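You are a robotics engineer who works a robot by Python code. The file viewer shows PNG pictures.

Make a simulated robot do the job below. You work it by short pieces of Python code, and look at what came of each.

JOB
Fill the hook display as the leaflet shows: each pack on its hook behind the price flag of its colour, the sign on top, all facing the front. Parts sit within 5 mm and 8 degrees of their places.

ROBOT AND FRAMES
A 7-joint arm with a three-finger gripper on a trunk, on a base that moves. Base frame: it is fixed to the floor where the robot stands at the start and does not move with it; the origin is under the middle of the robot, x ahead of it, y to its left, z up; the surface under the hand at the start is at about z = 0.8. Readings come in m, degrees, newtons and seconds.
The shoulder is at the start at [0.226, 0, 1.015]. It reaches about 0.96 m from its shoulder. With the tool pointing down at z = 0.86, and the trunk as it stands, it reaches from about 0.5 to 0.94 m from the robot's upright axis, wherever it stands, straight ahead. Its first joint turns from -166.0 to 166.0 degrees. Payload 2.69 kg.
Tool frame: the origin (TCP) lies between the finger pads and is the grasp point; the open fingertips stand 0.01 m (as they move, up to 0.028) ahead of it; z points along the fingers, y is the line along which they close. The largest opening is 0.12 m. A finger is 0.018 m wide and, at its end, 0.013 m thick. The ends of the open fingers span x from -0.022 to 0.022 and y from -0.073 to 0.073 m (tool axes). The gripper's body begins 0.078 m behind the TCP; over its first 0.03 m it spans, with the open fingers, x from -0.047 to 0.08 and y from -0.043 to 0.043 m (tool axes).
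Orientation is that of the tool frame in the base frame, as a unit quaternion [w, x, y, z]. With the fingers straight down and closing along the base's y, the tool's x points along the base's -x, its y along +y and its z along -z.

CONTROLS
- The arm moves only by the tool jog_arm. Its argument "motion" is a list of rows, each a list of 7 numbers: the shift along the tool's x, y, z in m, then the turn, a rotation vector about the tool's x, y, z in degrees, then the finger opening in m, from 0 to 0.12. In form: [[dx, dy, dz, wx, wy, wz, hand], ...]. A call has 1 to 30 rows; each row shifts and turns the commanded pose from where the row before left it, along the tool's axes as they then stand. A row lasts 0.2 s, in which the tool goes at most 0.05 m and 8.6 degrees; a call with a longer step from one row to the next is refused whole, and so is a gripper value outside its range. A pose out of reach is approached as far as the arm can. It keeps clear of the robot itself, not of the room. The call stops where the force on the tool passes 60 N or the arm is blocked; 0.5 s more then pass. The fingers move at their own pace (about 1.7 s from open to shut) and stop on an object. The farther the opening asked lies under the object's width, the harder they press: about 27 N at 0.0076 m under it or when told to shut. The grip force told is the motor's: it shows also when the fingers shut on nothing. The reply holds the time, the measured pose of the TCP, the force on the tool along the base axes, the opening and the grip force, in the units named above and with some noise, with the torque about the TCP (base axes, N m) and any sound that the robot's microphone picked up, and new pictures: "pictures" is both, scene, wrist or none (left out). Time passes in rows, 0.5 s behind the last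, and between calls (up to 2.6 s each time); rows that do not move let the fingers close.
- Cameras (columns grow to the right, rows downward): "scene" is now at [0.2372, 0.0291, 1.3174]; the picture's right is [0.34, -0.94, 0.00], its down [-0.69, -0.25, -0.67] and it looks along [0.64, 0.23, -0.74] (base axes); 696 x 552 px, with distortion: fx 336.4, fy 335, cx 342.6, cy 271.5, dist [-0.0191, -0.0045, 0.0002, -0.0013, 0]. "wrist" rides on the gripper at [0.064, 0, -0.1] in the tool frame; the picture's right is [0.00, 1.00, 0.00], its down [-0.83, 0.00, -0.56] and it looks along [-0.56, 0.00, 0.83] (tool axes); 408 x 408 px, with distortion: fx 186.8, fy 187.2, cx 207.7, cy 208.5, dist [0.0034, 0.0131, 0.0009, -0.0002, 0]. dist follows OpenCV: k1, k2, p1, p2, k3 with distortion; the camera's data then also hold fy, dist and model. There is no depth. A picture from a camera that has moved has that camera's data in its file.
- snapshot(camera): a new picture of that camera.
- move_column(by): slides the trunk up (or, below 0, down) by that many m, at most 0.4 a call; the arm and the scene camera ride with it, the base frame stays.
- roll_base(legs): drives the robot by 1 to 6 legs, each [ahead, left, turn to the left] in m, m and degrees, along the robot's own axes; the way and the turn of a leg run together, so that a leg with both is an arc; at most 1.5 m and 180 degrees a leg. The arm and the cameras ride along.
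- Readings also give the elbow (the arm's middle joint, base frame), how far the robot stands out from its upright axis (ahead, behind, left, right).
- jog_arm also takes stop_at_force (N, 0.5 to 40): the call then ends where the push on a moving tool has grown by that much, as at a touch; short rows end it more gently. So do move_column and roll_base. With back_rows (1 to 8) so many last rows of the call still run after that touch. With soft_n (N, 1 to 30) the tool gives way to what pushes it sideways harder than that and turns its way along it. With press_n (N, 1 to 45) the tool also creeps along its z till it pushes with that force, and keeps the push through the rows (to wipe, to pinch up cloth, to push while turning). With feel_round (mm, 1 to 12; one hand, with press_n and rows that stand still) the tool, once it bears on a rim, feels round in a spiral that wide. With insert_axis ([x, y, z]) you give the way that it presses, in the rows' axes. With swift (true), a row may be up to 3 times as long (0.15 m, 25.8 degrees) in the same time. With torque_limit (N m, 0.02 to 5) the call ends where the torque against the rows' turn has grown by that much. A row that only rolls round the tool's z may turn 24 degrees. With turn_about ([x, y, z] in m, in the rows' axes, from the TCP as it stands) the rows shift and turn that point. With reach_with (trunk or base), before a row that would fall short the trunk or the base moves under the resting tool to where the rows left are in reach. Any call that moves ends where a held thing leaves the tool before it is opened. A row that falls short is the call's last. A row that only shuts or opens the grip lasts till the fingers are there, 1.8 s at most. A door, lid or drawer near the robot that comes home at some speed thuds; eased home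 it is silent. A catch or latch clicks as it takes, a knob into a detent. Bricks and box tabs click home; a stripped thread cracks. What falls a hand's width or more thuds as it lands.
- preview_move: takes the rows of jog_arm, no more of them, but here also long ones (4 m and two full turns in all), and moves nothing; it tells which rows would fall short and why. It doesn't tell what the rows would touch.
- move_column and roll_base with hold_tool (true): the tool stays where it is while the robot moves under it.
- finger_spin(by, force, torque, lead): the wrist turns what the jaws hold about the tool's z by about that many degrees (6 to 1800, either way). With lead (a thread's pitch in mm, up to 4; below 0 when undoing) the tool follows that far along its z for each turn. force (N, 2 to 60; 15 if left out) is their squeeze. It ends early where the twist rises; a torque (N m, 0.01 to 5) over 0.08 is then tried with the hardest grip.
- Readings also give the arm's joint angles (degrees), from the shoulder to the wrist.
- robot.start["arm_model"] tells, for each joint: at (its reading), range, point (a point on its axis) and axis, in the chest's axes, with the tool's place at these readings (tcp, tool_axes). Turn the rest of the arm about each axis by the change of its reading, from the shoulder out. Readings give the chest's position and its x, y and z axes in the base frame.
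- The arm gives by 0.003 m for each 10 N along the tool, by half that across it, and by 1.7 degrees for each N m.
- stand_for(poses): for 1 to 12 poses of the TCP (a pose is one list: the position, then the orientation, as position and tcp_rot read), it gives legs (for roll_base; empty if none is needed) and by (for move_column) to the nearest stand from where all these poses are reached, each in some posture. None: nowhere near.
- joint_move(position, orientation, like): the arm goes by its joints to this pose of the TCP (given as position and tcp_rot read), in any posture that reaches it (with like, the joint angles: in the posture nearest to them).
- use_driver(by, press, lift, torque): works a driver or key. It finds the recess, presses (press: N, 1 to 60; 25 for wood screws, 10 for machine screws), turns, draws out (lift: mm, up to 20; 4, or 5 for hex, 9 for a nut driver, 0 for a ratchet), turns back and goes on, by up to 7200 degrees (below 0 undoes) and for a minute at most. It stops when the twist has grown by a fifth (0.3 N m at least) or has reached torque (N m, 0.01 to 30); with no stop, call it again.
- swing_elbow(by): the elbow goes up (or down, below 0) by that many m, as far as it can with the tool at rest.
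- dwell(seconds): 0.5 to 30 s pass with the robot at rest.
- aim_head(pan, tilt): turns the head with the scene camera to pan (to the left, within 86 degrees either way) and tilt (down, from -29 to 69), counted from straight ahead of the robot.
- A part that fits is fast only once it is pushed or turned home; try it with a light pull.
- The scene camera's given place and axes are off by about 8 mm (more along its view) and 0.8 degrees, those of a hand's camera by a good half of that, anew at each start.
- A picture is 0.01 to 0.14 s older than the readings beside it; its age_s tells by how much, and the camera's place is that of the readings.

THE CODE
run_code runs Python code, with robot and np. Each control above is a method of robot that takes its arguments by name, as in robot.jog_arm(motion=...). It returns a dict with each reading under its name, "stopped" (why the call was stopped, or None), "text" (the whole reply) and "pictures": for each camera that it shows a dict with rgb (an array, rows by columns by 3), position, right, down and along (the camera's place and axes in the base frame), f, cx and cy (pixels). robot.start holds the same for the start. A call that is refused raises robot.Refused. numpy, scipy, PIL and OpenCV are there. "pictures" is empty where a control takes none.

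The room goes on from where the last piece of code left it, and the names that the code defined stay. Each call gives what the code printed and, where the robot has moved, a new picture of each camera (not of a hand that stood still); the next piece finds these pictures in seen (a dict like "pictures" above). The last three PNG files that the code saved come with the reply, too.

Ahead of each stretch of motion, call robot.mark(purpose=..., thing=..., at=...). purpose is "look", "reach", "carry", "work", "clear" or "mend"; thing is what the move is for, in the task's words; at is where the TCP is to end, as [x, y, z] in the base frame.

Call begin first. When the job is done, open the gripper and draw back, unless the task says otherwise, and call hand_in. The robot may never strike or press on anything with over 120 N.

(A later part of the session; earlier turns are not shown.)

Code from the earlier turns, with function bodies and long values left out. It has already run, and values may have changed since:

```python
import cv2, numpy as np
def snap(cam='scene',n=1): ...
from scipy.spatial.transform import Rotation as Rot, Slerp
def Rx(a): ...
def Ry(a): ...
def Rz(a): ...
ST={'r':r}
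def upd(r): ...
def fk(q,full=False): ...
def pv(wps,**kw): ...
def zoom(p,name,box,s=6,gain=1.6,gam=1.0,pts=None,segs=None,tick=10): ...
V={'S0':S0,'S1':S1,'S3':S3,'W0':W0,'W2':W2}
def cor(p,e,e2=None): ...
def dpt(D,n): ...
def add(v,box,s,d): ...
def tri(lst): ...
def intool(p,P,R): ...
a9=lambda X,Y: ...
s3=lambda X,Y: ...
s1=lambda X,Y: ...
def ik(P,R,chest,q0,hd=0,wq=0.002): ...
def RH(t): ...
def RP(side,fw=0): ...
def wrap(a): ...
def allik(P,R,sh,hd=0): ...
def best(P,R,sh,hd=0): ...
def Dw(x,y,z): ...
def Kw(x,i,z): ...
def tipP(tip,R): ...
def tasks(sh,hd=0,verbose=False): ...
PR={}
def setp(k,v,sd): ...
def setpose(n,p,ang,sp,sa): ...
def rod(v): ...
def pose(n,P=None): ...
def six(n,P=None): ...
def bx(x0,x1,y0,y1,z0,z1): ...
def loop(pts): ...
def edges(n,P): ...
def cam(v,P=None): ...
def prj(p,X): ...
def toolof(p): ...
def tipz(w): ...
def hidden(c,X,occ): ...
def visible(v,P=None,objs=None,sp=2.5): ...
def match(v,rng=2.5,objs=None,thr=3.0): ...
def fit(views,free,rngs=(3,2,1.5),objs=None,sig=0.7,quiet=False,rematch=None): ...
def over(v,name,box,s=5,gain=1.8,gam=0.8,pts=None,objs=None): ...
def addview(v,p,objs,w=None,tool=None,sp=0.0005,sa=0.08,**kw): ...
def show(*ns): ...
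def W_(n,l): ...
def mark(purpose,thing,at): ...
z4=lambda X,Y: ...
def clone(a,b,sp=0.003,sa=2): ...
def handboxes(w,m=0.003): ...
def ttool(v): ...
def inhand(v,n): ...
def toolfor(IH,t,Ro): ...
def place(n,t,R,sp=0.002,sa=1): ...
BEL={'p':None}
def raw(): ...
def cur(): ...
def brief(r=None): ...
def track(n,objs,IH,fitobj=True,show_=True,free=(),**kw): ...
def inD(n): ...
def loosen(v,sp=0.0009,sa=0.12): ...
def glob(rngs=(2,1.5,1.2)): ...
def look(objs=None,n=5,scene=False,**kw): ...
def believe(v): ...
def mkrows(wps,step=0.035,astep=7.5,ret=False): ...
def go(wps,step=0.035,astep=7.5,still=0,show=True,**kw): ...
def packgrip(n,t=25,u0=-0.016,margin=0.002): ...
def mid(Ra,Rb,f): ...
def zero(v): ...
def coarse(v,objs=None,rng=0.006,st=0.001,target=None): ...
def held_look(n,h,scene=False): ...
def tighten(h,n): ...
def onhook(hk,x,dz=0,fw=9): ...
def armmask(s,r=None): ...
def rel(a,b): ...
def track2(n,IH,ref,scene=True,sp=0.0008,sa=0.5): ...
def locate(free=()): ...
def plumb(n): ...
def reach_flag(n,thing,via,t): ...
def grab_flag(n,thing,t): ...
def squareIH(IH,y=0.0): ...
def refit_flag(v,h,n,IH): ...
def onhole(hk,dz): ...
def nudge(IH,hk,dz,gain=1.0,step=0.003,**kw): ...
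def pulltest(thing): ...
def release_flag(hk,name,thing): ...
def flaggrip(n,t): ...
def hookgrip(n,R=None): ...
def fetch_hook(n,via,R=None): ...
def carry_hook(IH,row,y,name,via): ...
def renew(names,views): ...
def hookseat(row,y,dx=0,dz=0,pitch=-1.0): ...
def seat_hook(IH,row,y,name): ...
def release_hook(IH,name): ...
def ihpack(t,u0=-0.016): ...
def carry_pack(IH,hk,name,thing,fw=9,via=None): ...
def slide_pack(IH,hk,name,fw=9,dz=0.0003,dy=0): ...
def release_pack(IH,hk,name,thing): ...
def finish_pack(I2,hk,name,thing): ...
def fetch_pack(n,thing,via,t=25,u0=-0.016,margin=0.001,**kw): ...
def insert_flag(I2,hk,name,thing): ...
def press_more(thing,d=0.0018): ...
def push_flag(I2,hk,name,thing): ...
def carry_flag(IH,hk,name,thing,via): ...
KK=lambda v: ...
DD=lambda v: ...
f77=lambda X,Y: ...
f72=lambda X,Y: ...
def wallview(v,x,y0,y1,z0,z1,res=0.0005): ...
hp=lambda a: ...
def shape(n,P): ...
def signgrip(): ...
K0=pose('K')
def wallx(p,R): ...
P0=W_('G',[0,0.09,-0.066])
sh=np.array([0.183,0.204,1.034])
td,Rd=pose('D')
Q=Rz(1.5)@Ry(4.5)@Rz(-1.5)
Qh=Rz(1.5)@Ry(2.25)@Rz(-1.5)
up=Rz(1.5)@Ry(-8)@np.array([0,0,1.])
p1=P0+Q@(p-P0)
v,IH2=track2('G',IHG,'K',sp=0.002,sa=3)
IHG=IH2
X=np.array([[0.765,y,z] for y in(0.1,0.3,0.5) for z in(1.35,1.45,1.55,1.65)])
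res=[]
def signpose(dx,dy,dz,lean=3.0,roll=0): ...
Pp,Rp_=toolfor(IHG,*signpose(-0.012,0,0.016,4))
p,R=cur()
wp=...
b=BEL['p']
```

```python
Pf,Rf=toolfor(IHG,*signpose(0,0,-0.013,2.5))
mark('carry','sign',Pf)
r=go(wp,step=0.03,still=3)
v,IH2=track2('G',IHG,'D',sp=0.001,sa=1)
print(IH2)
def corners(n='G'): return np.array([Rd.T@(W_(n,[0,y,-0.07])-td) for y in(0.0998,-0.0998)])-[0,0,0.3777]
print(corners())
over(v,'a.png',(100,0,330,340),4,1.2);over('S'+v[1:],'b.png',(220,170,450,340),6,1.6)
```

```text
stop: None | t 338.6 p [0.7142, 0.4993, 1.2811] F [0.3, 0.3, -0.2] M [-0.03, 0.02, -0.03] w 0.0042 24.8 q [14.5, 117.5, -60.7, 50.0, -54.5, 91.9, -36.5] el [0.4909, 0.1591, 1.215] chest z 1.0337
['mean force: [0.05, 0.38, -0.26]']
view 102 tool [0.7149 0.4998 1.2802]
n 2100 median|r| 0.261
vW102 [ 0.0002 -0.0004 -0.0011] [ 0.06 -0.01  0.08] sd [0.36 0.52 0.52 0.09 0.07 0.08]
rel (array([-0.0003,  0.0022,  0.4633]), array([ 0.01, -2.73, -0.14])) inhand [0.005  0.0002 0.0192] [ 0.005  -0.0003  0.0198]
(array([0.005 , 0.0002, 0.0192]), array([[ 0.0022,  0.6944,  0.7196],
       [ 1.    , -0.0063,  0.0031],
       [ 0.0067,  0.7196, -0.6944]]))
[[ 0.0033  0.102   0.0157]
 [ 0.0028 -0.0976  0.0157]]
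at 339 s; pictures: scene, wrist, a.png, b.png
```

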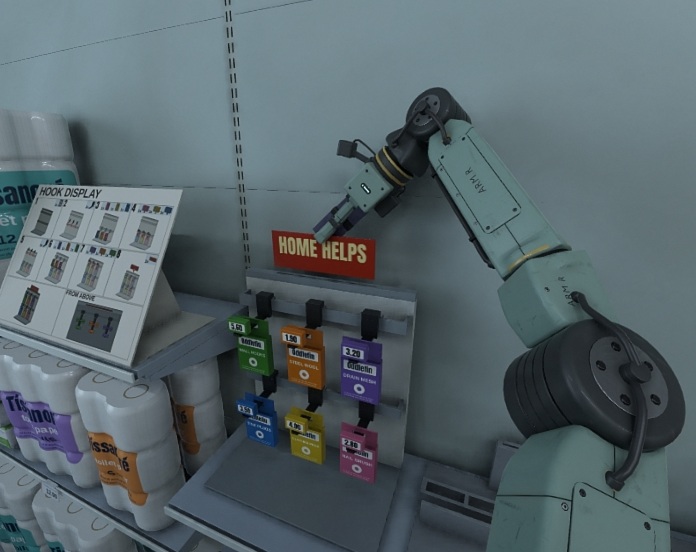

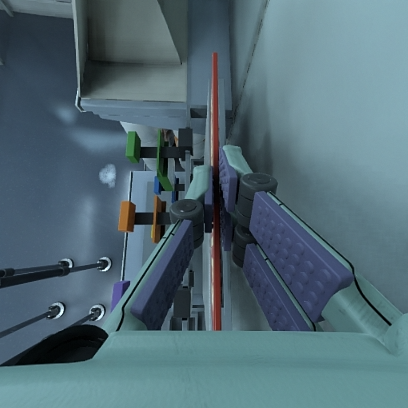

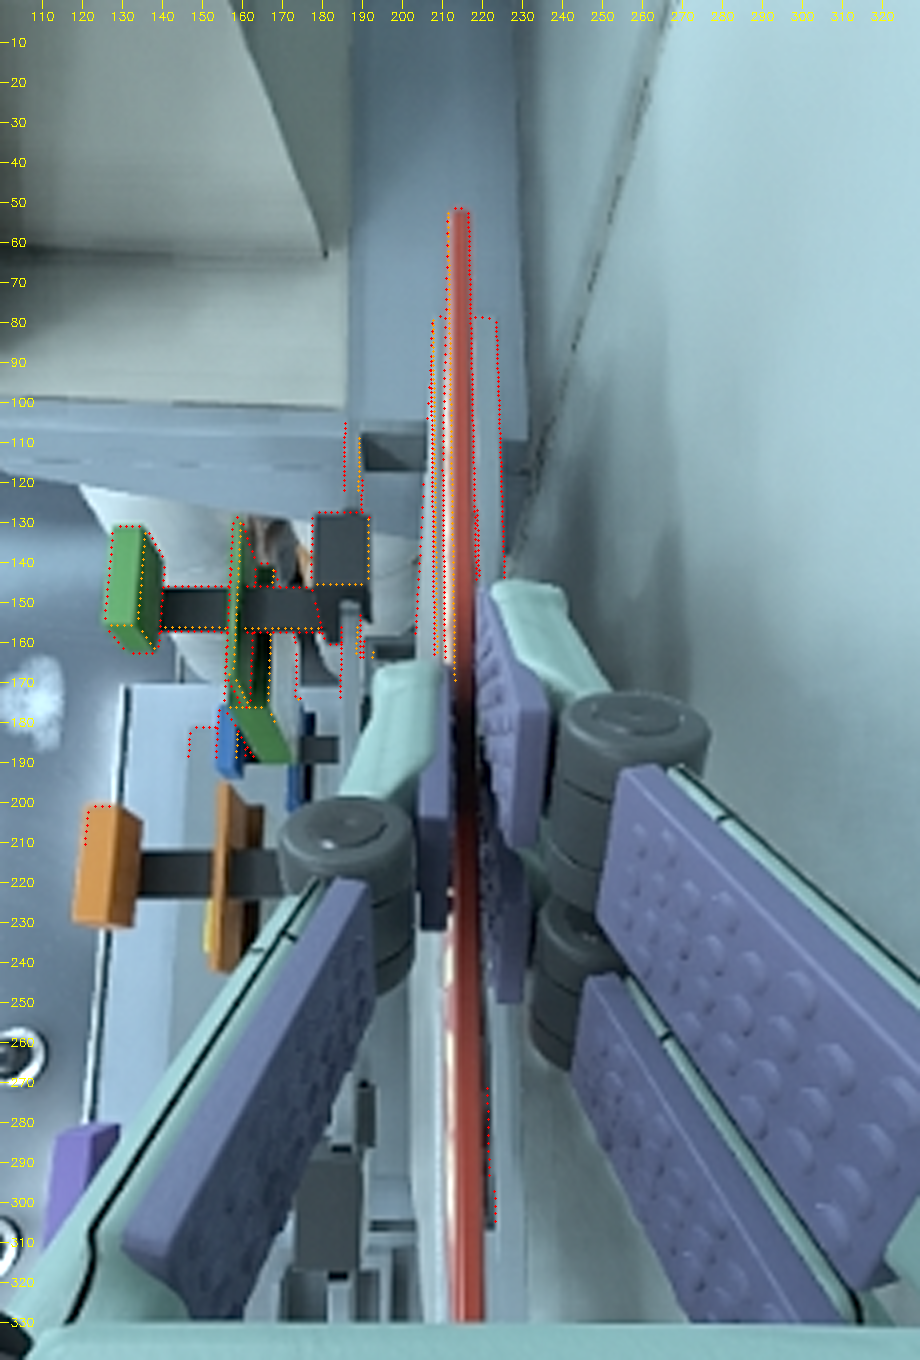

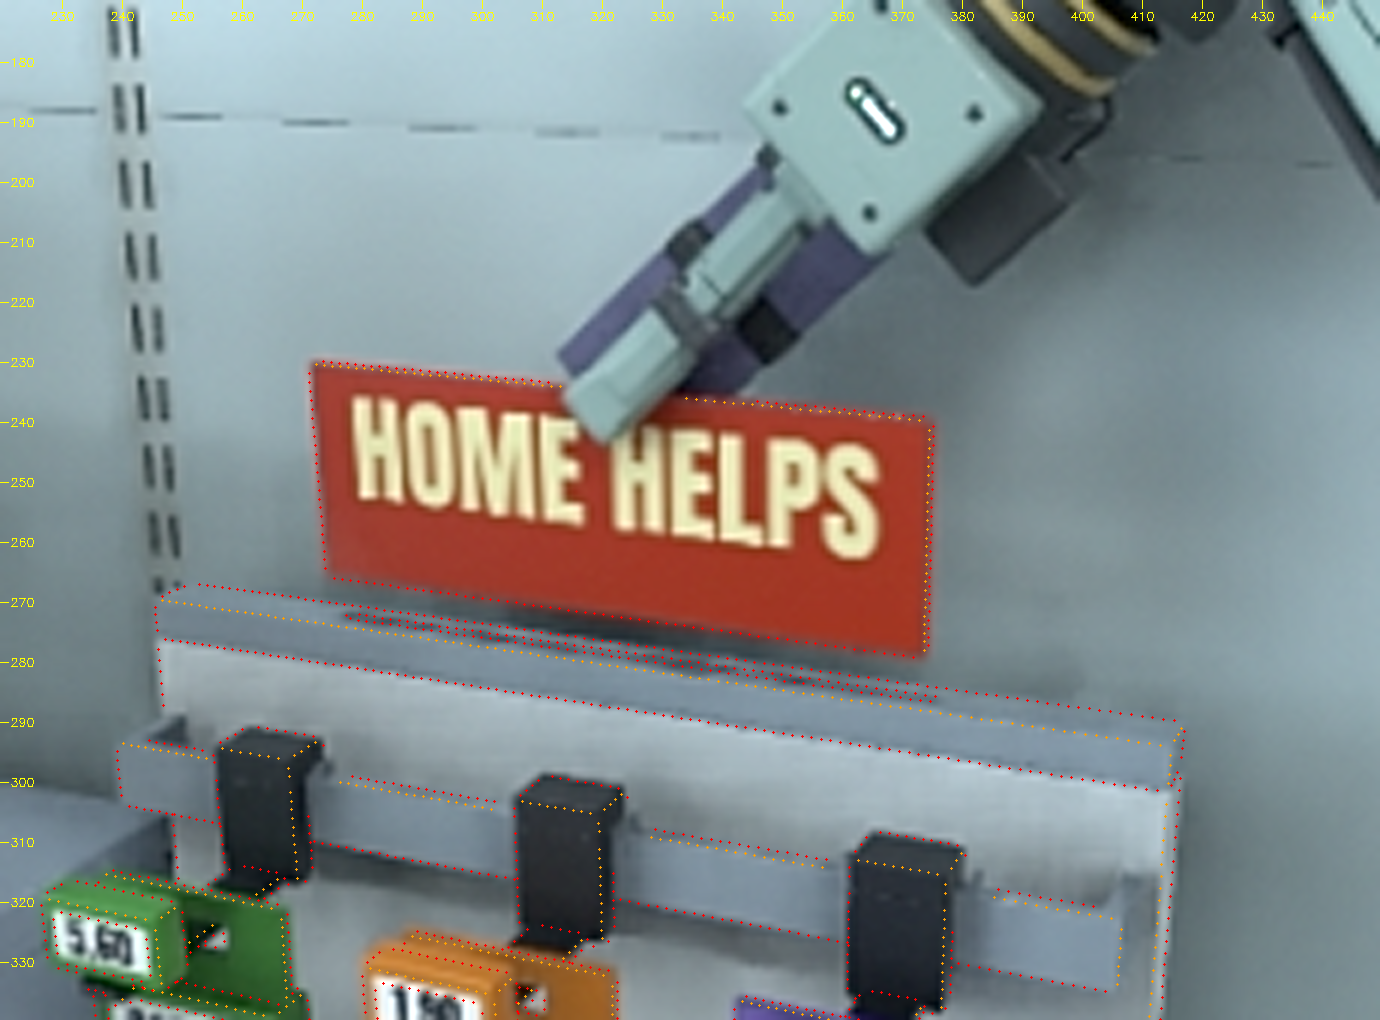

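```python
wv=snap('wrist',16)
im=wv['rgb'].astype(float)
def prof(im,v0,v1,u0=200,u1=234):
    a=im[v0:v1,u0:u1].mean(0)
    for ch in range(3): print(' '.join('%3d'%x for x in a[:,ch]))
print(' '.join('%3d'%x for x in range(200,234)))
for a,b in[(285,300),(312,326),(120,140),(84,100),(58,74)]:
    print(a,b);prof(im,a,b)
c=cam(v)
def uat(X0,X1,vv):
    uv=prj(c,np.linspace(X0,X1,200));o=np.argsort(uv[:,1]);return np.round(np.interp(vv,uv[o,1],uv[o,0],left=np.nan,right=np.nan),2)
vv=[292,319,130,92,66]
for x in(0,0.0078,0.0128,0.021): print('D',x,uat(W_('D',[x,-.15,.3777]),W_('D',[x,.15,.3777]),vv))
for x,z in((-.002,-.07),(.002,-.07),(-.002,0),(.002,0)): print('G',x,z,uat(W_('G',[x,-.1,z]),W_('G',[x,.1,z]),vv))
print('cam in G',pose('G')[1].T@(c['position']-pose('G')[0]),'cam in D',Rd.T@(c['position']-td))
e=(edges('D',PR)-td)@Rd;print(np.round(e[(e[:,:,2]>0.377).all(1)],4).reshape(-1,6))
zoom(wv,'a.png',(190,230,245,335),12,1.2,tick=5);zoom(wv,'b.png',(190,45,245,150),12,1.2,tick=5)
```

```text
200 201 202 203 204 205 206 207 208 209 210 211 212 213 214 215 216 217 218 219 220 221 222 223 224 225 226 227 228 229 230 231 232 233
285 300
 68  63  76 120 115 116 114 117 124 154 122 138 204 169 117 120 107 108 105  93  63  24  51  65  94  85  84  81  73  74  64  64  63  61
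 88  84  97 143 140 141 139 143 151 178 137 143 199 143  66  56  41  43  44  44  35  19  61  83 116 108 107 104  95  95  84  82  81  78
100  96 108 154 150 151 150 154 163 190 145 142 190 135  60  51  35  36  38  40  34  22  69  94 129 121 119 116 106 105  92  89  86  84
312 326
 30  34  50  58  68 115 125 121 121 140 133 127 128 149 120 151 106 109 109  99  66  90  98  91  93  92  91  90  89  89  88  78  94  91
 40  46  65  75  88 138 151 148 149 168 153 129 105 105  62  89  41  43  45  47  39  91 117 116 120 118 117 116 115 115 113 103 119 116
 46  53  73  85  99 149 162 159 161 181 166 139 111 106  60  85  36  36  38  42  39  98 129 130 134 132 131 129 128 128 126 114 128 124
120 140
 71  67  65  64  60  86 125 127 118  90 111 190 161 138 117 121 119  95  94  98  91  86  84  84  83  57  34  36  39  41  41  43  46  51
 91  87  85  84  80 107 148 151 139 103 113 183 137  91  54  53  56  50  79 110 114 111 109 108 104  75  49  49  52  54  54  56  60  66
104  99  97  95  91 117 158 161 150 112 115 177 130  86  49  47  50  48  84 119 126 124 121 120 116  85  57  57  59  60  60  62  65  72
84 100
 93  92  93  93  93  93  92  99 117  94  96 147 159 136 118 123 112  87 111  90  86  86  87  87  76  74  73  73  70  69  72  48  44  49
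120 119 120 120 120 120 119 127 144 117 110 142 130  84  52  54  55  58 114 110 111 112 112 112 100  97  96  95  92  90  92  65  58  62
137 136 137 137 137 138 136 143 159 130 118 146 130  82  47  48  51  59 122 122 124 124 125 125 114 111 111 109 106 103 104  74  66  68
58 74
 87  87  87  87  87  88  88  87  87  86  90 101 135 131 119 121 104  97  92  80  78  78  77  76  75  75  74  71  70  70  49  44  49  55
113 113 113 113 114 114 114 114 113 112 110 105 109  78  53  56  55  76  99 101 102 102 101 100  98  99  97  94  91  90  67  59  64  71
130 130 130 130 130 131 131 130 130 129 126 117 115  78  48  50  53  81 111 115 118 118 116 115 114 114 112 109 105 102  77  67  71  78
D 0 [210.34 210.65 208.42 207.96    nan]
D 0.0078 [218.1  218.66 214.84 214.09    nan]
D 0.0128 [223.07 223.77 218.94 218.      nan]
D 0.021 [231.19 232.13 225.66 224.4     nan]
G -0.002 -0.07 [212.22    nan 210.35    nan    nan]
G 0.002 -0.07 [216.55    nan 213.93    nan    nan]
G -0.002 0 [214.95 215.34 212.6  212.06 211.69]
G 0.002 0 [221.91 222.52 218.36 217.55 217.01]
cam in G [-0.0061 -0.048   0.1152] cam in D [-0.0121 -0.0458  0.5781]
[[ 0.     -0.1694  0.3777  0.0205 -0.1694  0.3777]
 [-0.      0.1694  0.3777  0.0205  0.1694  0.3777]
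 [ 0.     -0.1694  0.3777 -0.      0.1694  0.3777]
 [ 0.0205 -0.1694  0.3777  0.0205  0.1694  0.3777]
 [ 0.0078 -0.101   0.3778  0.0128 -0.101   0.3778]
 [ 0.0128 -0.101   0.3778  0.0128  0.101   0.3778]
 [ 0.0128  0.101   0.3778  0.0078  0.101   0.3777]
 [ 0.0078  0.101   0.3777  0.0078 -0.101   0.3778]]
at 339 s; pictures: a.png, b.png
```

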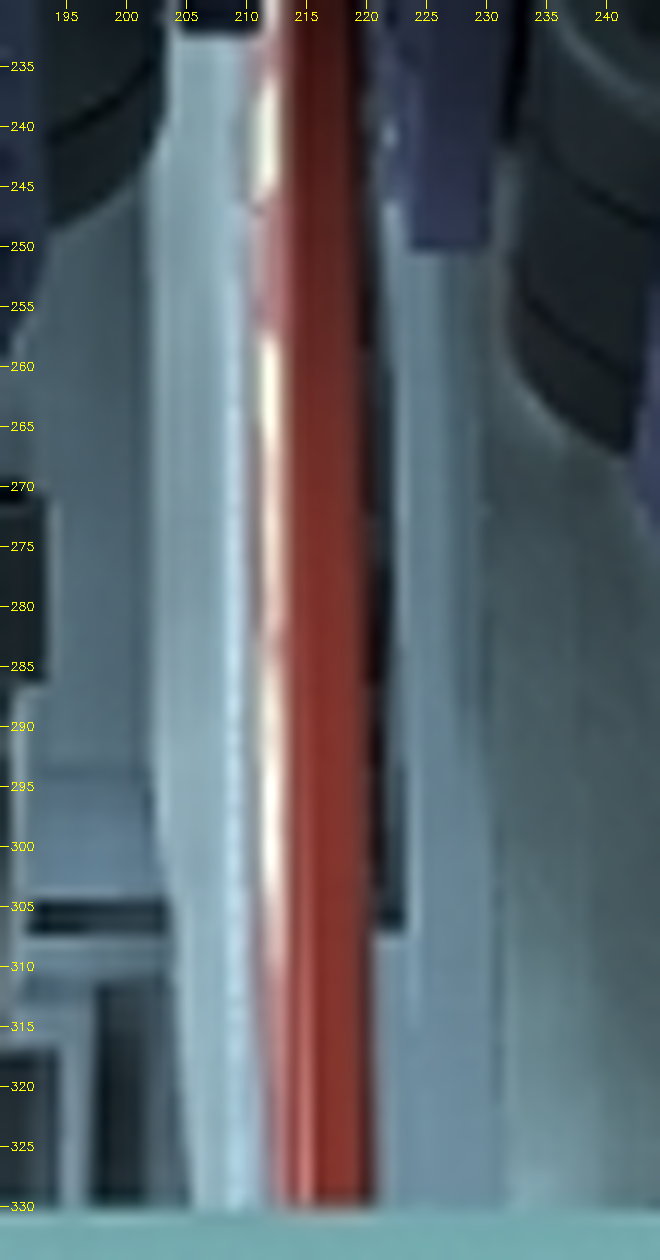

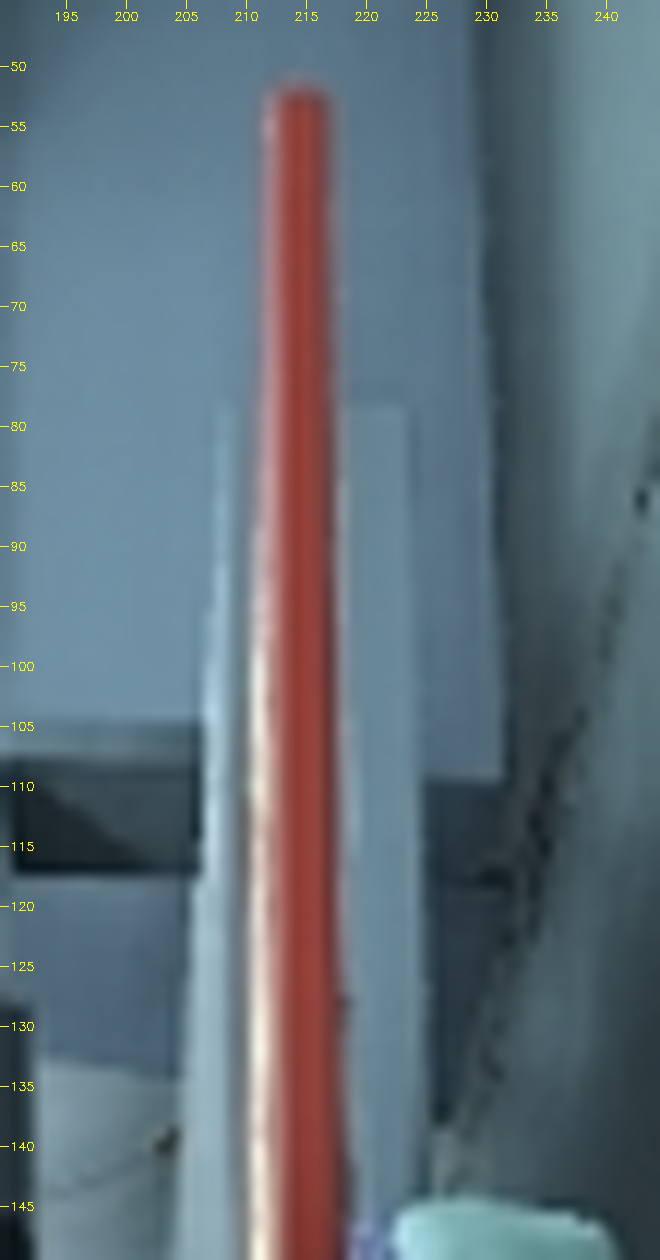

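```python
from scipy.optimize import least_squares
def cross(a,u0,i0,i1):
    # area-based step position between plateau samples i0 and i1
    A,B=a[i0-u0],a[i1-u0];seg=a[i0-u0+1:i1-u0]
    return i0+0.5+((seg-B)/(A-B)).sum()
def signedges(im):
    out=[]
    for v0,v1 in[(56,64),(64,72),(72,78),(84,94),(94,104),(104,114),(312,320),(320,328)]:
        a=im[v0:v1].mean(0);red=a[:,0]-a[:,1]*0.8
        k=200+int(np.argmax(red[200:230]));g=a[:,1]
        # rear edge from green channel
        j=k
        while g[j]<0.5*(g[k]+g[k+7]) and j<k+7: j+=1
        ur=j-1+(0.5*(g[k]+g[k+7])-g[j-1])/(g[j]-g[j-1])
        out.append(((v0+v1-1)/2,ur))
    return np.array(out)
E1=signedges(im);print(E1)
E0=signedges(V['W101']['rgb'].astype(float));print(E0)
for name,I in(('now',im),('101',V['W101']['rgb'].astype(float))):
    print(name,' '.join('%4d'%x for x in range(206,224)))
    for v0,v1 in[(56,72),(110,140),(140,160),(248,256),(260,300),(312,328)]:
        a=I[v0:v1].mean(0);print('%3d'%((v0+v1)//2),' '.join('%4d'%x for x in (a[:,0]-0.8*a[:,1])[206:224]));print('  g',' '.join('%4d'%x for x in (a[:,1])[206:224]))
# model with the sign square in the pads
p,R=ttool(v);S=squareIH(IH2,0.0);place('Ga',p+R@S[0],R@S[1])
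vv=[64,125,150,252,280,320]
for x,z in((-.002,-.07),(-.002,-.026),(-.002,0),(.002,0)): print('Ga',x,z,uat(W_('Ga',[x,-.1,z]),W_('Ga',[x,.1,z]),vv))
```

```text
[[ 59.5    216.9451]
 [ 67.5    217.0795]
 [ 74.5    217.2387]
 [ 88.5    217.4162]
 [ 98.5    217.543 ]
 [108.5    217.6131]
 [315.5    221.2661]
 [323.5    221.6667]]
[[ 59.5    216.5928]
 [ 67.5    216.719 ]
 [ 74.5    216.7967]
 [ 88.5    217.1067]
 [ 98.5    217.3248]
 [108.5    217.5271]
 [315.5    221.6516]
 [323.5    221.7448]]
now  206  207  208  209  210  211  212  213  214  215  216  217  218  219  220  221  222  223
 64   -3   -3   -3   -3    1   17   47   68   76   76   60   35   12    0   -3   -3   -3   -3
  g  113  112  112  111  109  104  108   78   53   56   55   77   99  100  102  101  100   99
125    3    7    6    8   19   42   51   65   74   78   74   53   29    9    0   -2   -2   -1
  g  124  155  141  104  108  179  135   89   54   53   56   50   86  114  114  112  110  109
150    5    4    6   11   20   42   47   56   62   66   65   52   27   16    5    2    0    0
  g  140  141  139  120  115  186  143   87   45   42   45   43   36   98  105  106  109  118
252    1    2    5   10   21   40   53   61   57   52   51   49   44   29   11    1    3    1
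  g  133  139  152  153  134  131  110   91   49   30   31   31   34   26   23   50  101  103
280    1    1    3   13   16   26   48   55   62   69   69   68   63   51   28    7    0    1
  g  131  134  148  177  135  128  189  133   63   48   39   41   43   40   29   25   53  101
320    4    2    1    5    9   23   42   64   69   80   72   74   73   61   35   17    4   -2
  g  151  149  150  169  155  130  106  105   62   91   41   43   45   47   38   90  118  116
101  206  207  208  209  210  211  212  213  214  215  216  217  218  219  220  221  222  223
 64   -3   -3   -3    0   11   40   64   77   80   70   45   22    5   -2   -2   -2   -1   -1
  g  112  112  110  105   98  111   87   66   59   60   67  120  136  136  140  144  150  150
125    3    5    3   19   35   45   54   72   79   80   71   46   23    3   -2   -3   -4   -4
  g  125  113   54   97  163  166   92   75   58   56   58   51   97  102  102  102  101  100
150    5   -2    4   18   28   40   46   60   67   70   68   53   29   14    3    1    0   -1
  g  123   58   58   95  126  161  109   77   50   48   50   45   51   85   80   82   86   95
252   -5   -3   -2   10   20   33   45   55   54   56   51   49   46   37   20    7    0    0
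  g   24   29   37   85   82   76   84   87   45   46   28   29   30   29   26   36   39   41
280   -3   -3   -2    5   12   21   34   41   45   53   55   54   52   46   29   15    5    0
  g   63   66   81  106   99   97  150  141   77   45   37   33   34   35   29   66   94   95
320   -3   -3   -3   -3    0    8   25   37   53   58   64   61   62   59   48   23   18    4
  g  107  109  109  107  107   99  111   98   97   55   56   33   35   36   35   28  142  159
Ga -0.002 -0.07 [   nan 210.83 210.96 211.48 211.62    nan]
Ga -0.002 -0.026 [   nan 211.75 211.91 212.55 212.73 212.98]
Ga -0.002 0 [212.18 212.62 212.81 213.57 213.78 214.08]
Ga 0.002 0 [217.49 218.35 218.71 220.23 220.65 221.26]
at 339 s; pictures: none, as the robot has not moved
```

```python
IHS=squareIH((0.5*(IH2[0]+IHG[0]),IH2[1]),-0.0006)
def atcorner(x,y,z,roll,lean=3.0,yaw=0.0):
    Ro=Rd@Rz(yaw)@Ry(-lean)@Rx(roll);return toolfor(IHS,W_('D',[x,y,0.3777+z])+Ro@[0,0.0998,0.07],Ro)
def signnow(pr=True):
    v,I=track2('G',IHS,'D',sp=0.0008,sa=0.6)
    S=squareIH(I,-0.0006);p,R=ttool(v);place('G',p+R@S[0],R@S[1]);place('Ga',p+R@IHS[0],R@IHS[1])
    print('corners fit',corners('G').round(4).tolist(),'rigid',corners('Ga').round(4).tolist(),inD('G')[1])
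    return v,S
P1,R1=atcorner(0.0098,-0.0985,0.003,1.8)
print(P1-cur()[0],np.degrees(Rot.from_matrix(R1@cur()[1].T).as_rotvec()))
r=go([(P1,R1,0.0,0.004)],still=3,stop_at_force=4)
v,S=signnow()
wv=snap('wrist',16);sv=snap('scene',10)
zoom(wv,'a.png',(190,230,245,335),12,1.2,tick=5);zoom(sv,'b.png',(255,215,405,305),9,1.6,tick=10)
```

```text
[ 0.0073 -0.0034 -0.0099] [ 1.7702 -0.0337  0.5951]
stop: None | t 340.2 p [0.7201, 0.4968, 1.2707] F [0.7, 0.1, 0.0] M [-0.02, 0.01, -0.02] w 0.0042 24.4 q [16.0, 115.4, -60.0, 52.1, -54.3, 90.1, -37.4] el [0.496, 0.1481, 1.2046] chest z 1.0337
['mean force: [-0.21, -0.19, -0.56]']
view 103 tool [0.721  0.4956 1.2698]
n 2104 median|r| 0.257
vW103 [ 0.001  -0.001  -0.0009] [ 0.12 -0.06  0.03] sd [0.33 0.51 0.49 0.1  0.07 0.08]
rel (array([ 0.0055, -0.0015,  0.4543]), array([ 1.5 , -2.91, -0.11])) inhand [ 0.0054 -0.0005  0.0184] [ 0.005  -0.0006  0.0195]
corners fit [[0.0091, 0.1001, 0.0093], [0.0094, -0.0994, 0.0041]] rigid [[0.0091, 0.1009, 0.0088], [0.0095, -0.0986, 0.0027]] [ 1.5  -3.18  0.05]
at 340 s; pictures: scene, wrist, a.png, b.png
```

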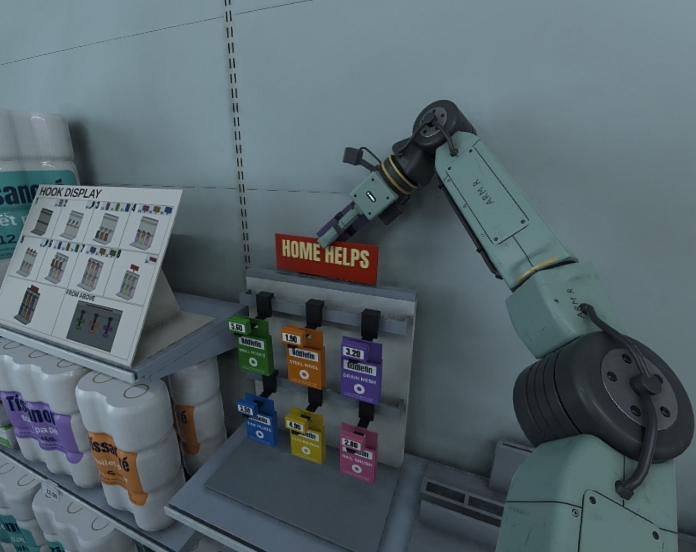

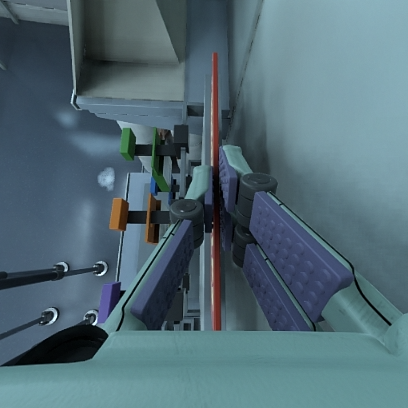

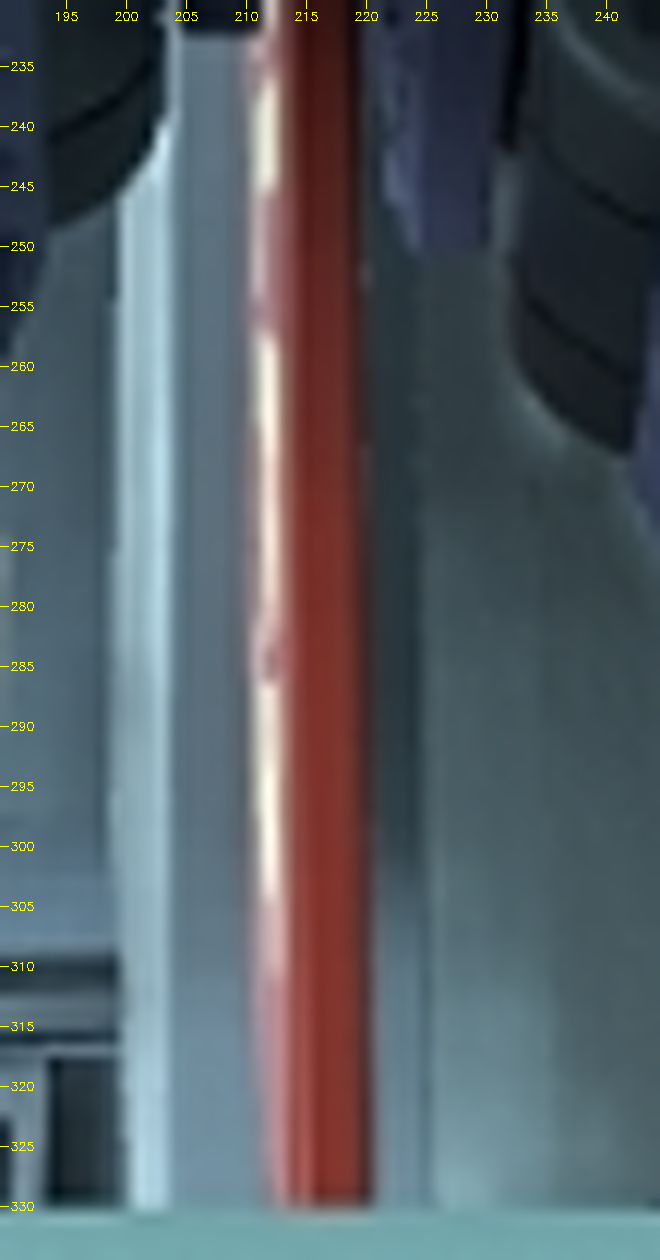

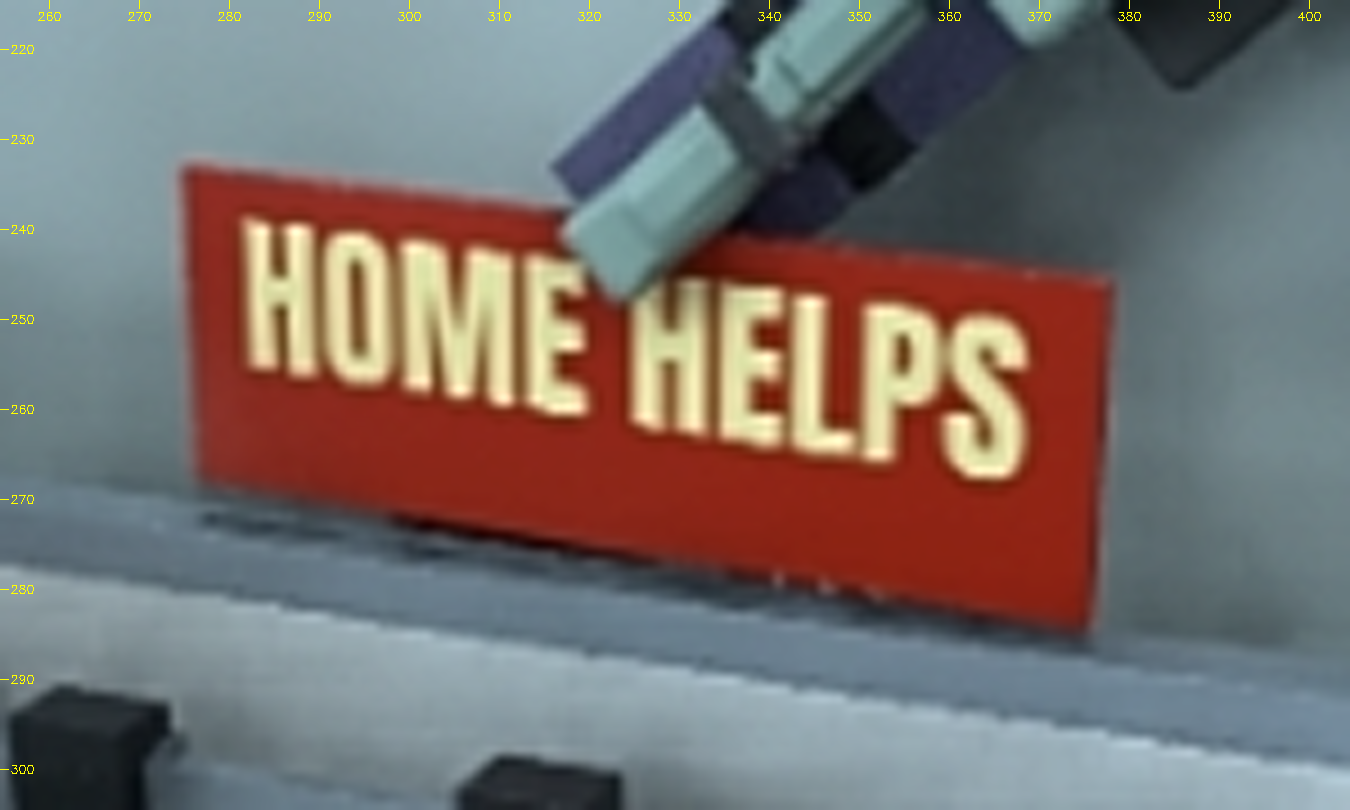

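```python
def rep(v,wv):
    global c
    I=wv['rgb'].astype(float);c=cam(v)
    print('   ',' '.join('%3d'%x for x in range(198,229)))
    vv=[]
    for v0,v1 in[(80,98),(112,136),(140,160),(270,290),(292,306),(316,328)]:
        a=I[v0:v1].mean(0);vv.append((v0+v1-1)/2)
        print('%3d'%((v0+v1)//2),' '.join('%3d'%x for x in (a[:,0]-0.8*a[:,1])[198:229]));print('  g',' '.join('%3d'%x for x in (a[:,1])[198:229]))
    for x in(0,0.0078,0.0128,0.0205): print('D',x,uat(W_('D',[x,-.169,.3777]),W_('D',[x,.169,.3777]),vv))
    for x,z in((-.002,-.07),(-.002,-.026),(-.002,0),(.002,0)): print('G',x,z,uat(W_('G',[x,-.1,z]),W_('G',[x,.1,z]),vv))
rep(v,wv)
zoom(wv,'b.png',(190,45,245,150),12,1.2,tick=5)
```

```text
198 199 200 201 202 203 204 205 206 207 208 209 210 211 212 213 214 215 216 217 218 219 220 221 222 223 224 225 226 227 228
 89  -3  -3  -3  -3  -2  -3   0  -2  -3  -2  -2   0   7  30  56  67  75  79  69  43  21   3  -2  -4  -3  -3  -3  -3  -3  -2  -2
  g 120 120 119 118 118 119 131 120 112 114 114 113 106 131 147  86  52  53  54  55 102 108 104  98 100  97  95  94  90  89  81
124  -3  -2  -2  -3  -4   5   4  -2  -2   0   1   7  18  41  50  64  74  79  75  56  31   9   0  -2  -4  -3  -3  -2  -3  -2  -2
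  g  79  79  78  75  81 145 150 115 111 111 110 105 115 188 145  93  54  53  56  51  76  83  87  75  52  51  49  48  46  47  50
150   0   0  -2  -1   6   5   3  -1  -1   0   2   8  19  39  46  56  63  67  66  54  29  15   5   1   1   0  -2  -5  -6  -7  -9
  g  98  92  86  99 152 156 144 112 102 103 103  96 108 176 143  86  45  42  44  43  34  80  85  90 105 114 116 122 130 138 137
280  -4   0   4   2   3   7   0  -1   0   1   2   7  20  37  52  57  65  67  68  67  62  46  23   6   0  -2  -3   0   0  -1  -1
  g  75 107 144 143 156 171 116  91  93  93  92  86  95 134 167 114  66  42  40  41  43  37  35  43  45  45  45  62  69  67  66
299  -4   0   2   3   3   5   0   0   1   1   1   5  14  30  48  53  63  71  72  71  67  52  29  10   0  -2  -3  -1   0  -1  -1
  g  85 118 136 143 149 154 108  94  95  94  93  88  90 141 198 131  70  51  42  43  45  42  39  56  58  59  57  72  86  83  82
322  -3  -4   1   6   4   3  -1  -1   0   0   0   0   5  22  45  65  71  77  72  73  70  58  32  15   3  -1  -1  -4  -1  -2  -2
  g  58  70 125 165 167 162 127 120 119 118 118 118 115 116 118 111  68  68  42  44  45  46  43  91 109 109 109  99 118 121 120
D 0 [203.88 203.72 203.59 202.92 202.82 202.69]
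D 0.0078 [210.16 210.34 210.46 211.1  211.19 211.3 ]
D 0.0128 [214.18 214.56 214.85 216.32 216.54 216.8 ]
D 0.0205 [220.33 221.04 221.58 224.33 224.74 225.24]
G -0.002 -0.07 [   nan 210.29 210.41 211.   211.08    nan]
G -0.002 -0.026 [210.86 211.05 211.2  211.91 212.02 212.14]
G -0.002 0 [211.55 211.78 211.94 212.79 212.91 213.06]
G 0.002 0 [217.04 217.52 217.88 219.72 219.99 220.33]
at 340 s; pictures: b.png
```

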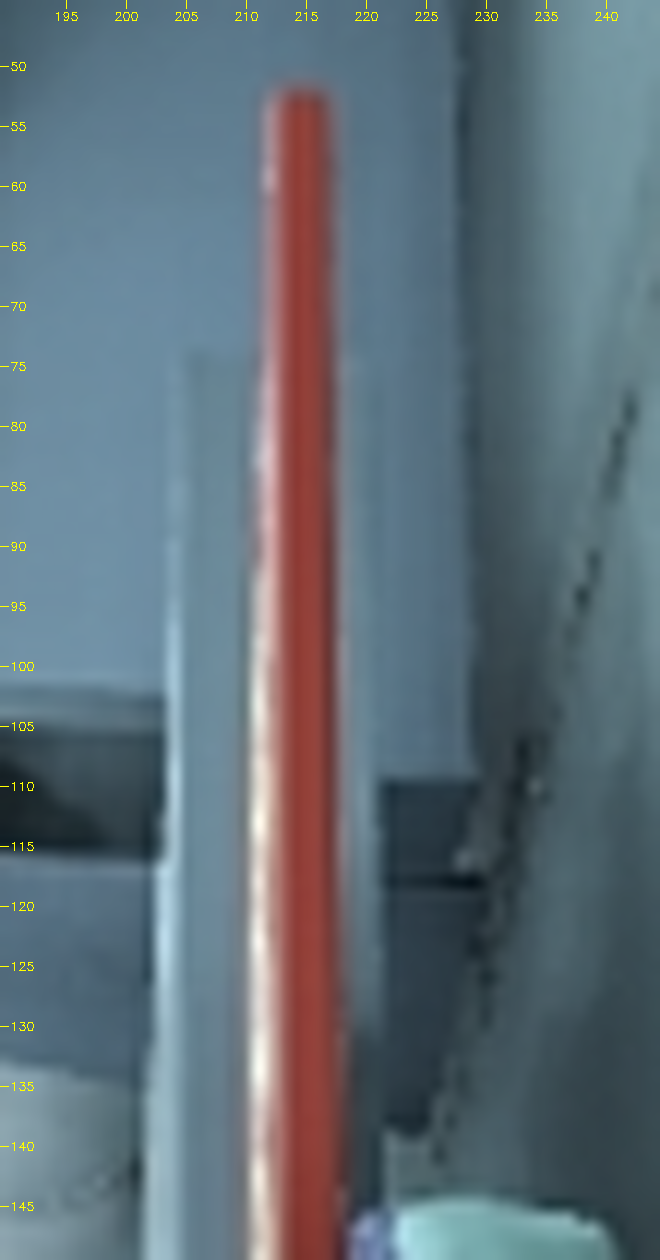

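```python
p,R=cur()
r=go([(p+Rd@[0.0017,0,-0.001],None,0.0,0.0012),(p+Rd@[0.0017,0,-0.0075],None,0.0,0.0015)],still=3,stop_at_force=3)
v,S=signnow()
wv=snap('wrist',16);sv=snap('scene',10)
rep(v,wv)
zoom(wv,'a.png',(190,230,245,335),12,1.2,tick=5);zoom(sv,'b.png',(255,215,405,305),9,1.6,tick=10)
```

```text
stop: stopped in row 8: the force on the tool changed by as much as was asked; the commanded pose now lies on the row's line, as far along as the tool got | t 342.3 p [0.7207, 0.4953, 1.2659] F [-0.3, -1.3, -1.1] M [-0.03, 0.0, 0.0] w 0.0042 25.1 q [16.5, 114.9, -60.0, 53.4, -54.5, 89.7, -37.2] el [0.4984, 0.147, 1.2015] chest z 1.0337
["stopped in row 8: the force on the tool changed by as much as was asked; the commanded pose now lies on the row's line, as far along as the tool got"]
view 104 tool [0.721  0.4945 1.2653]
n 2064 median|r| 0.268
vW104 [-0.0005 -0.0014 -0.0003] [0.09 0.05 0.01] sd [0.34 0.5  0.48 0.09 0.07 0.09]
rel (array([ 0.0046, -0.0025,  0.4486]), array([ 0.8 , -2.98, -0.16])) inhand [ 0.0048 -0.0002  0.0185] [ 0.005  -0.0006  0.0195]
corners fit [[0.0081, 0.0982, 0.0024], [0.0083, -0.1014, -0.0004]] rigid [[0.0081, 0.0999, 0.0031], [0.0084, -0.0996, -0.0021]] [ 0.8  -3.33  0.03]
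    198 199 200 201 202 203 204 205 206 207 208 209 210 211 212 213 214 215 216 217 218 219 220 221 222 223 224 225 226 227 228
 89  -3  -3  -2  -3  -3  -3  -2   0  -3  -2  -2  -2   1  13  40  64  73  80  76  53  30   8   0  -3  -2  -3  -3  -3  -3  -3  -2
  g 122 122 121 120 120 120 125 134 115 115 116 116 115 107 121 107  55  52  55  50  94 111 112 104 105 100  98  97  93  89  87
124  -2  -2  -2  -3  -3   5   5   0  -1   0   0   1   6  30  49  61  72  80  79  64  38  12   0  -1  -3  -3  -3  -3  -2  -2  -2
  g  89  86  86  83  92 150 147 113 100  98  97  93  86 150 157 103  56  53  55  54  61  65  68  71  57  51  49  48  48  48  47
150   0  -1  -2   0   6   6   5   0   0   1   1   2   6  31  48  55  62  69  68  58  33  18   5   2   0   0  -2  -4  -5  -7  -9
  g  91  88  83 104 149 154 142 102  91  88  86  81  72 146 160  92  47  43  45  45  31  78  83  89  91 114 117 122 135 140 139
280  -6   4   3   3   4   7   1   1   3   4   5   9  20  39  54  59  69  68  68  66  57  36  16   1  -2  -2  -3  -3   0   0  -1
  g  72 141 146 149 158 166 123  96  93  91  87  79  92 148 155  74  55  37  39  40  42  32  40  32  34  35  34  41  65  66  65
299  -5   5   3   3   4   5   0   0   2   3   5   9  19  38  51  59  73  73  75  73  65  43  20   3  -1  -2  -2  -4   0   0  -1
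  g  85 155 151 155 157 158 116  95  93  92  90  82  99 166 152  74  65  39  42  43  46  37  50  43  47  48  48  48  78  82  80
322  -3  -4   5   5   4   4  -1   0   0   0   1   3  12  34  57  69  78  74  75  74  66  44  22   8   0  -2  -2  -2  -5   0  -2
  g  60  75 152 166 168 167 127 121 117 117 118 116 111 120 115  77  75  39  42  43  46  36  69 105 104 103 102 102  88 126 123
D 0 [204.89 204.78 204.7  204.24 204.17 204.08]
D 0.0078 [211.36 211.59 211.76 212.62 212.75 212.9 ]
D 0.0128 [215.5  215.94 216.28 217.98 218.23 218.54]
D 0.0205 [221.84 222.61 223.2  226.19 226.63 227.18]
G -0.002 -0.07 [   nan 210.28 210.4  211.   211.08    nan]
G -0.002 -0.026 [210.84 211.03 211.18 211.91 212.02 212.15]
G -0.002 0 [211.52 211.75 211.92 212.79 212.91 213.07]
G 0.002 0 [216.96 217.46 217.83 219.72 220.   220.35]
at 342 s; pictures: scene, wrist, a.png, b.png
```

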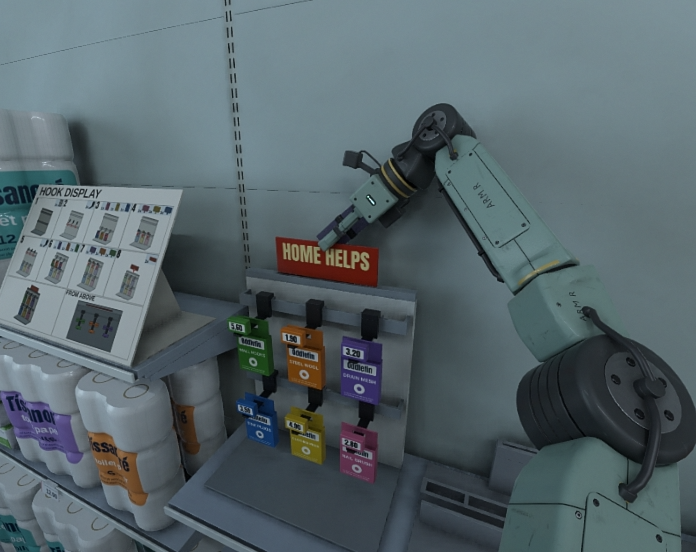

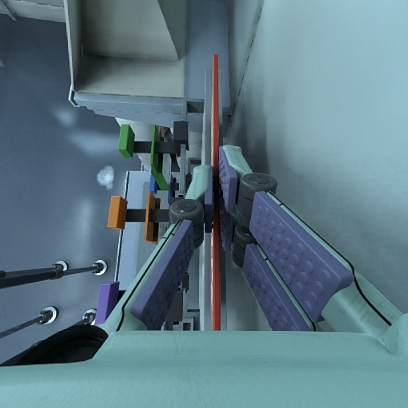

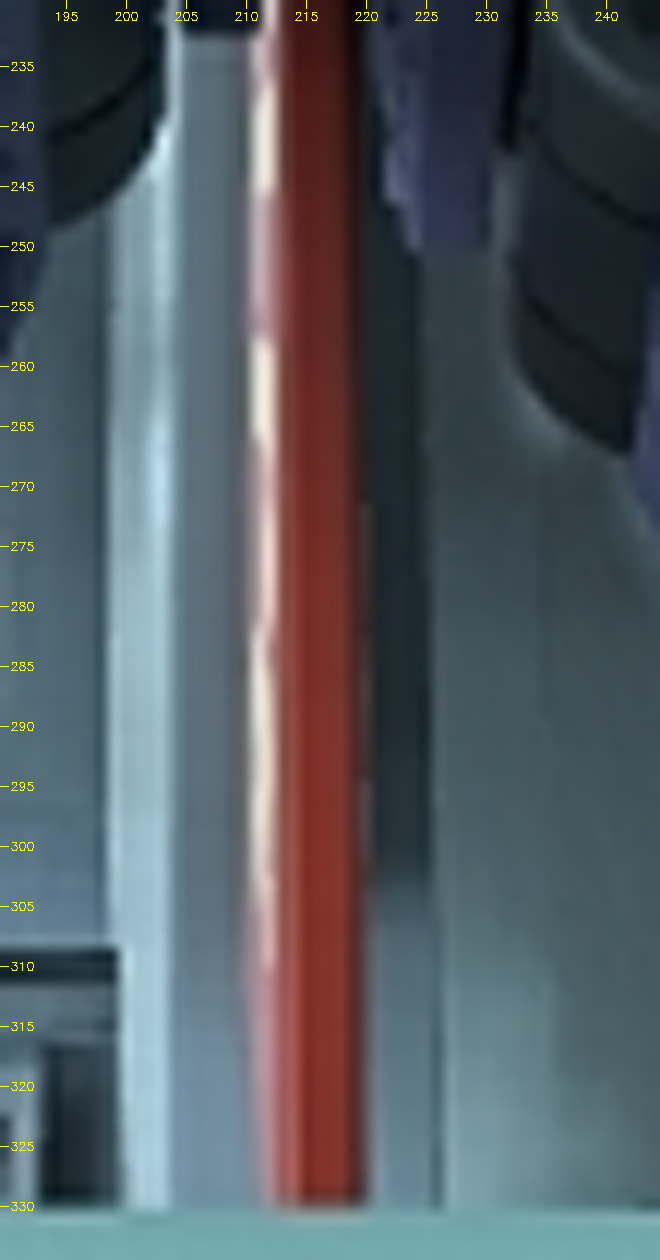

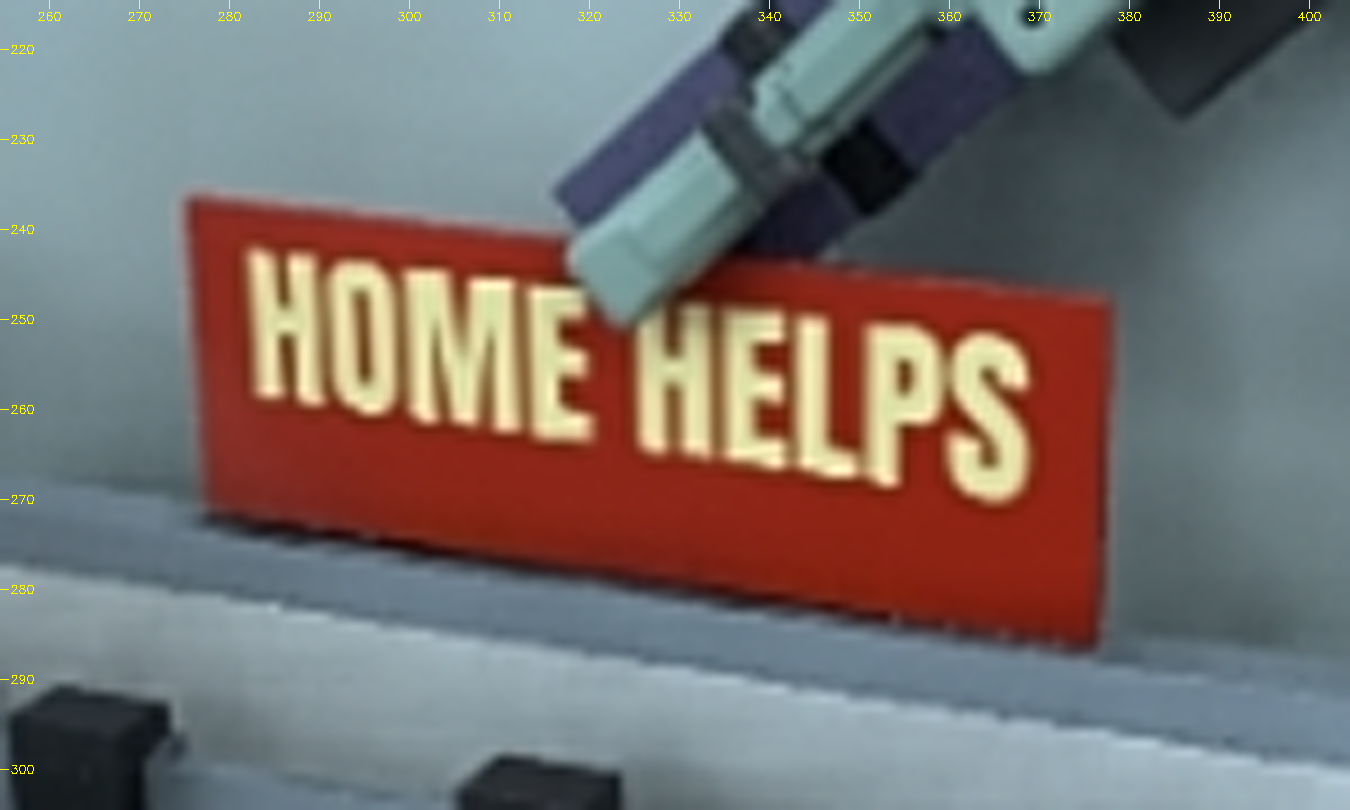

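```python
r=ST['r'];P_,R_,pts=fk(r['joint angles'],True);ch=np.array(r['chest position']);Rc=np.array(r['chest axes']).T
pts=np.array([Rc@q+ch for q in pts]);print(np.round(pts,3));print('K0 x',np.round((pts-K0[0])@K0[1][:,0],4))
print('tool frame',np.round((pts-cur()[0])@cur()[1],3))
print(wallx(*cur()))
zoom(sv,'a.png',(300,80,520,260),6,1.7,tick=20,pts=pts[3:])
```

```text
[[0.182 0.203 1.134]
 [0.182 0.203 1.034]
 [0.276 0.176 1.079]
 [0.497 0.143 1.201]
 [0.584 0.183 1.274]
 [0.719 0.321 1.425]
 [0.72  0.372 1.378]]
K0 x [-0.3749 -0.3749 -0.282  -0.0624  0.0263  0.1664  0.1691]
tool frame [[-0.257 -0.556 -0.132]
 [-0.331 -0.562 -0.065]
 [-0.322 -0.467 -0.115]
 [-0.269 -0.241 -0.219]
 [-0.195 -0.148 -0.239]
 [-0.001  0.001 -0.237]
 [-0.001  0.001 -0.167]]
[0.2165 0.2154 0.211  0.2099 0.2187 0.2218 0.2237 0.1929]
at 342 s; pictures: a.png
```

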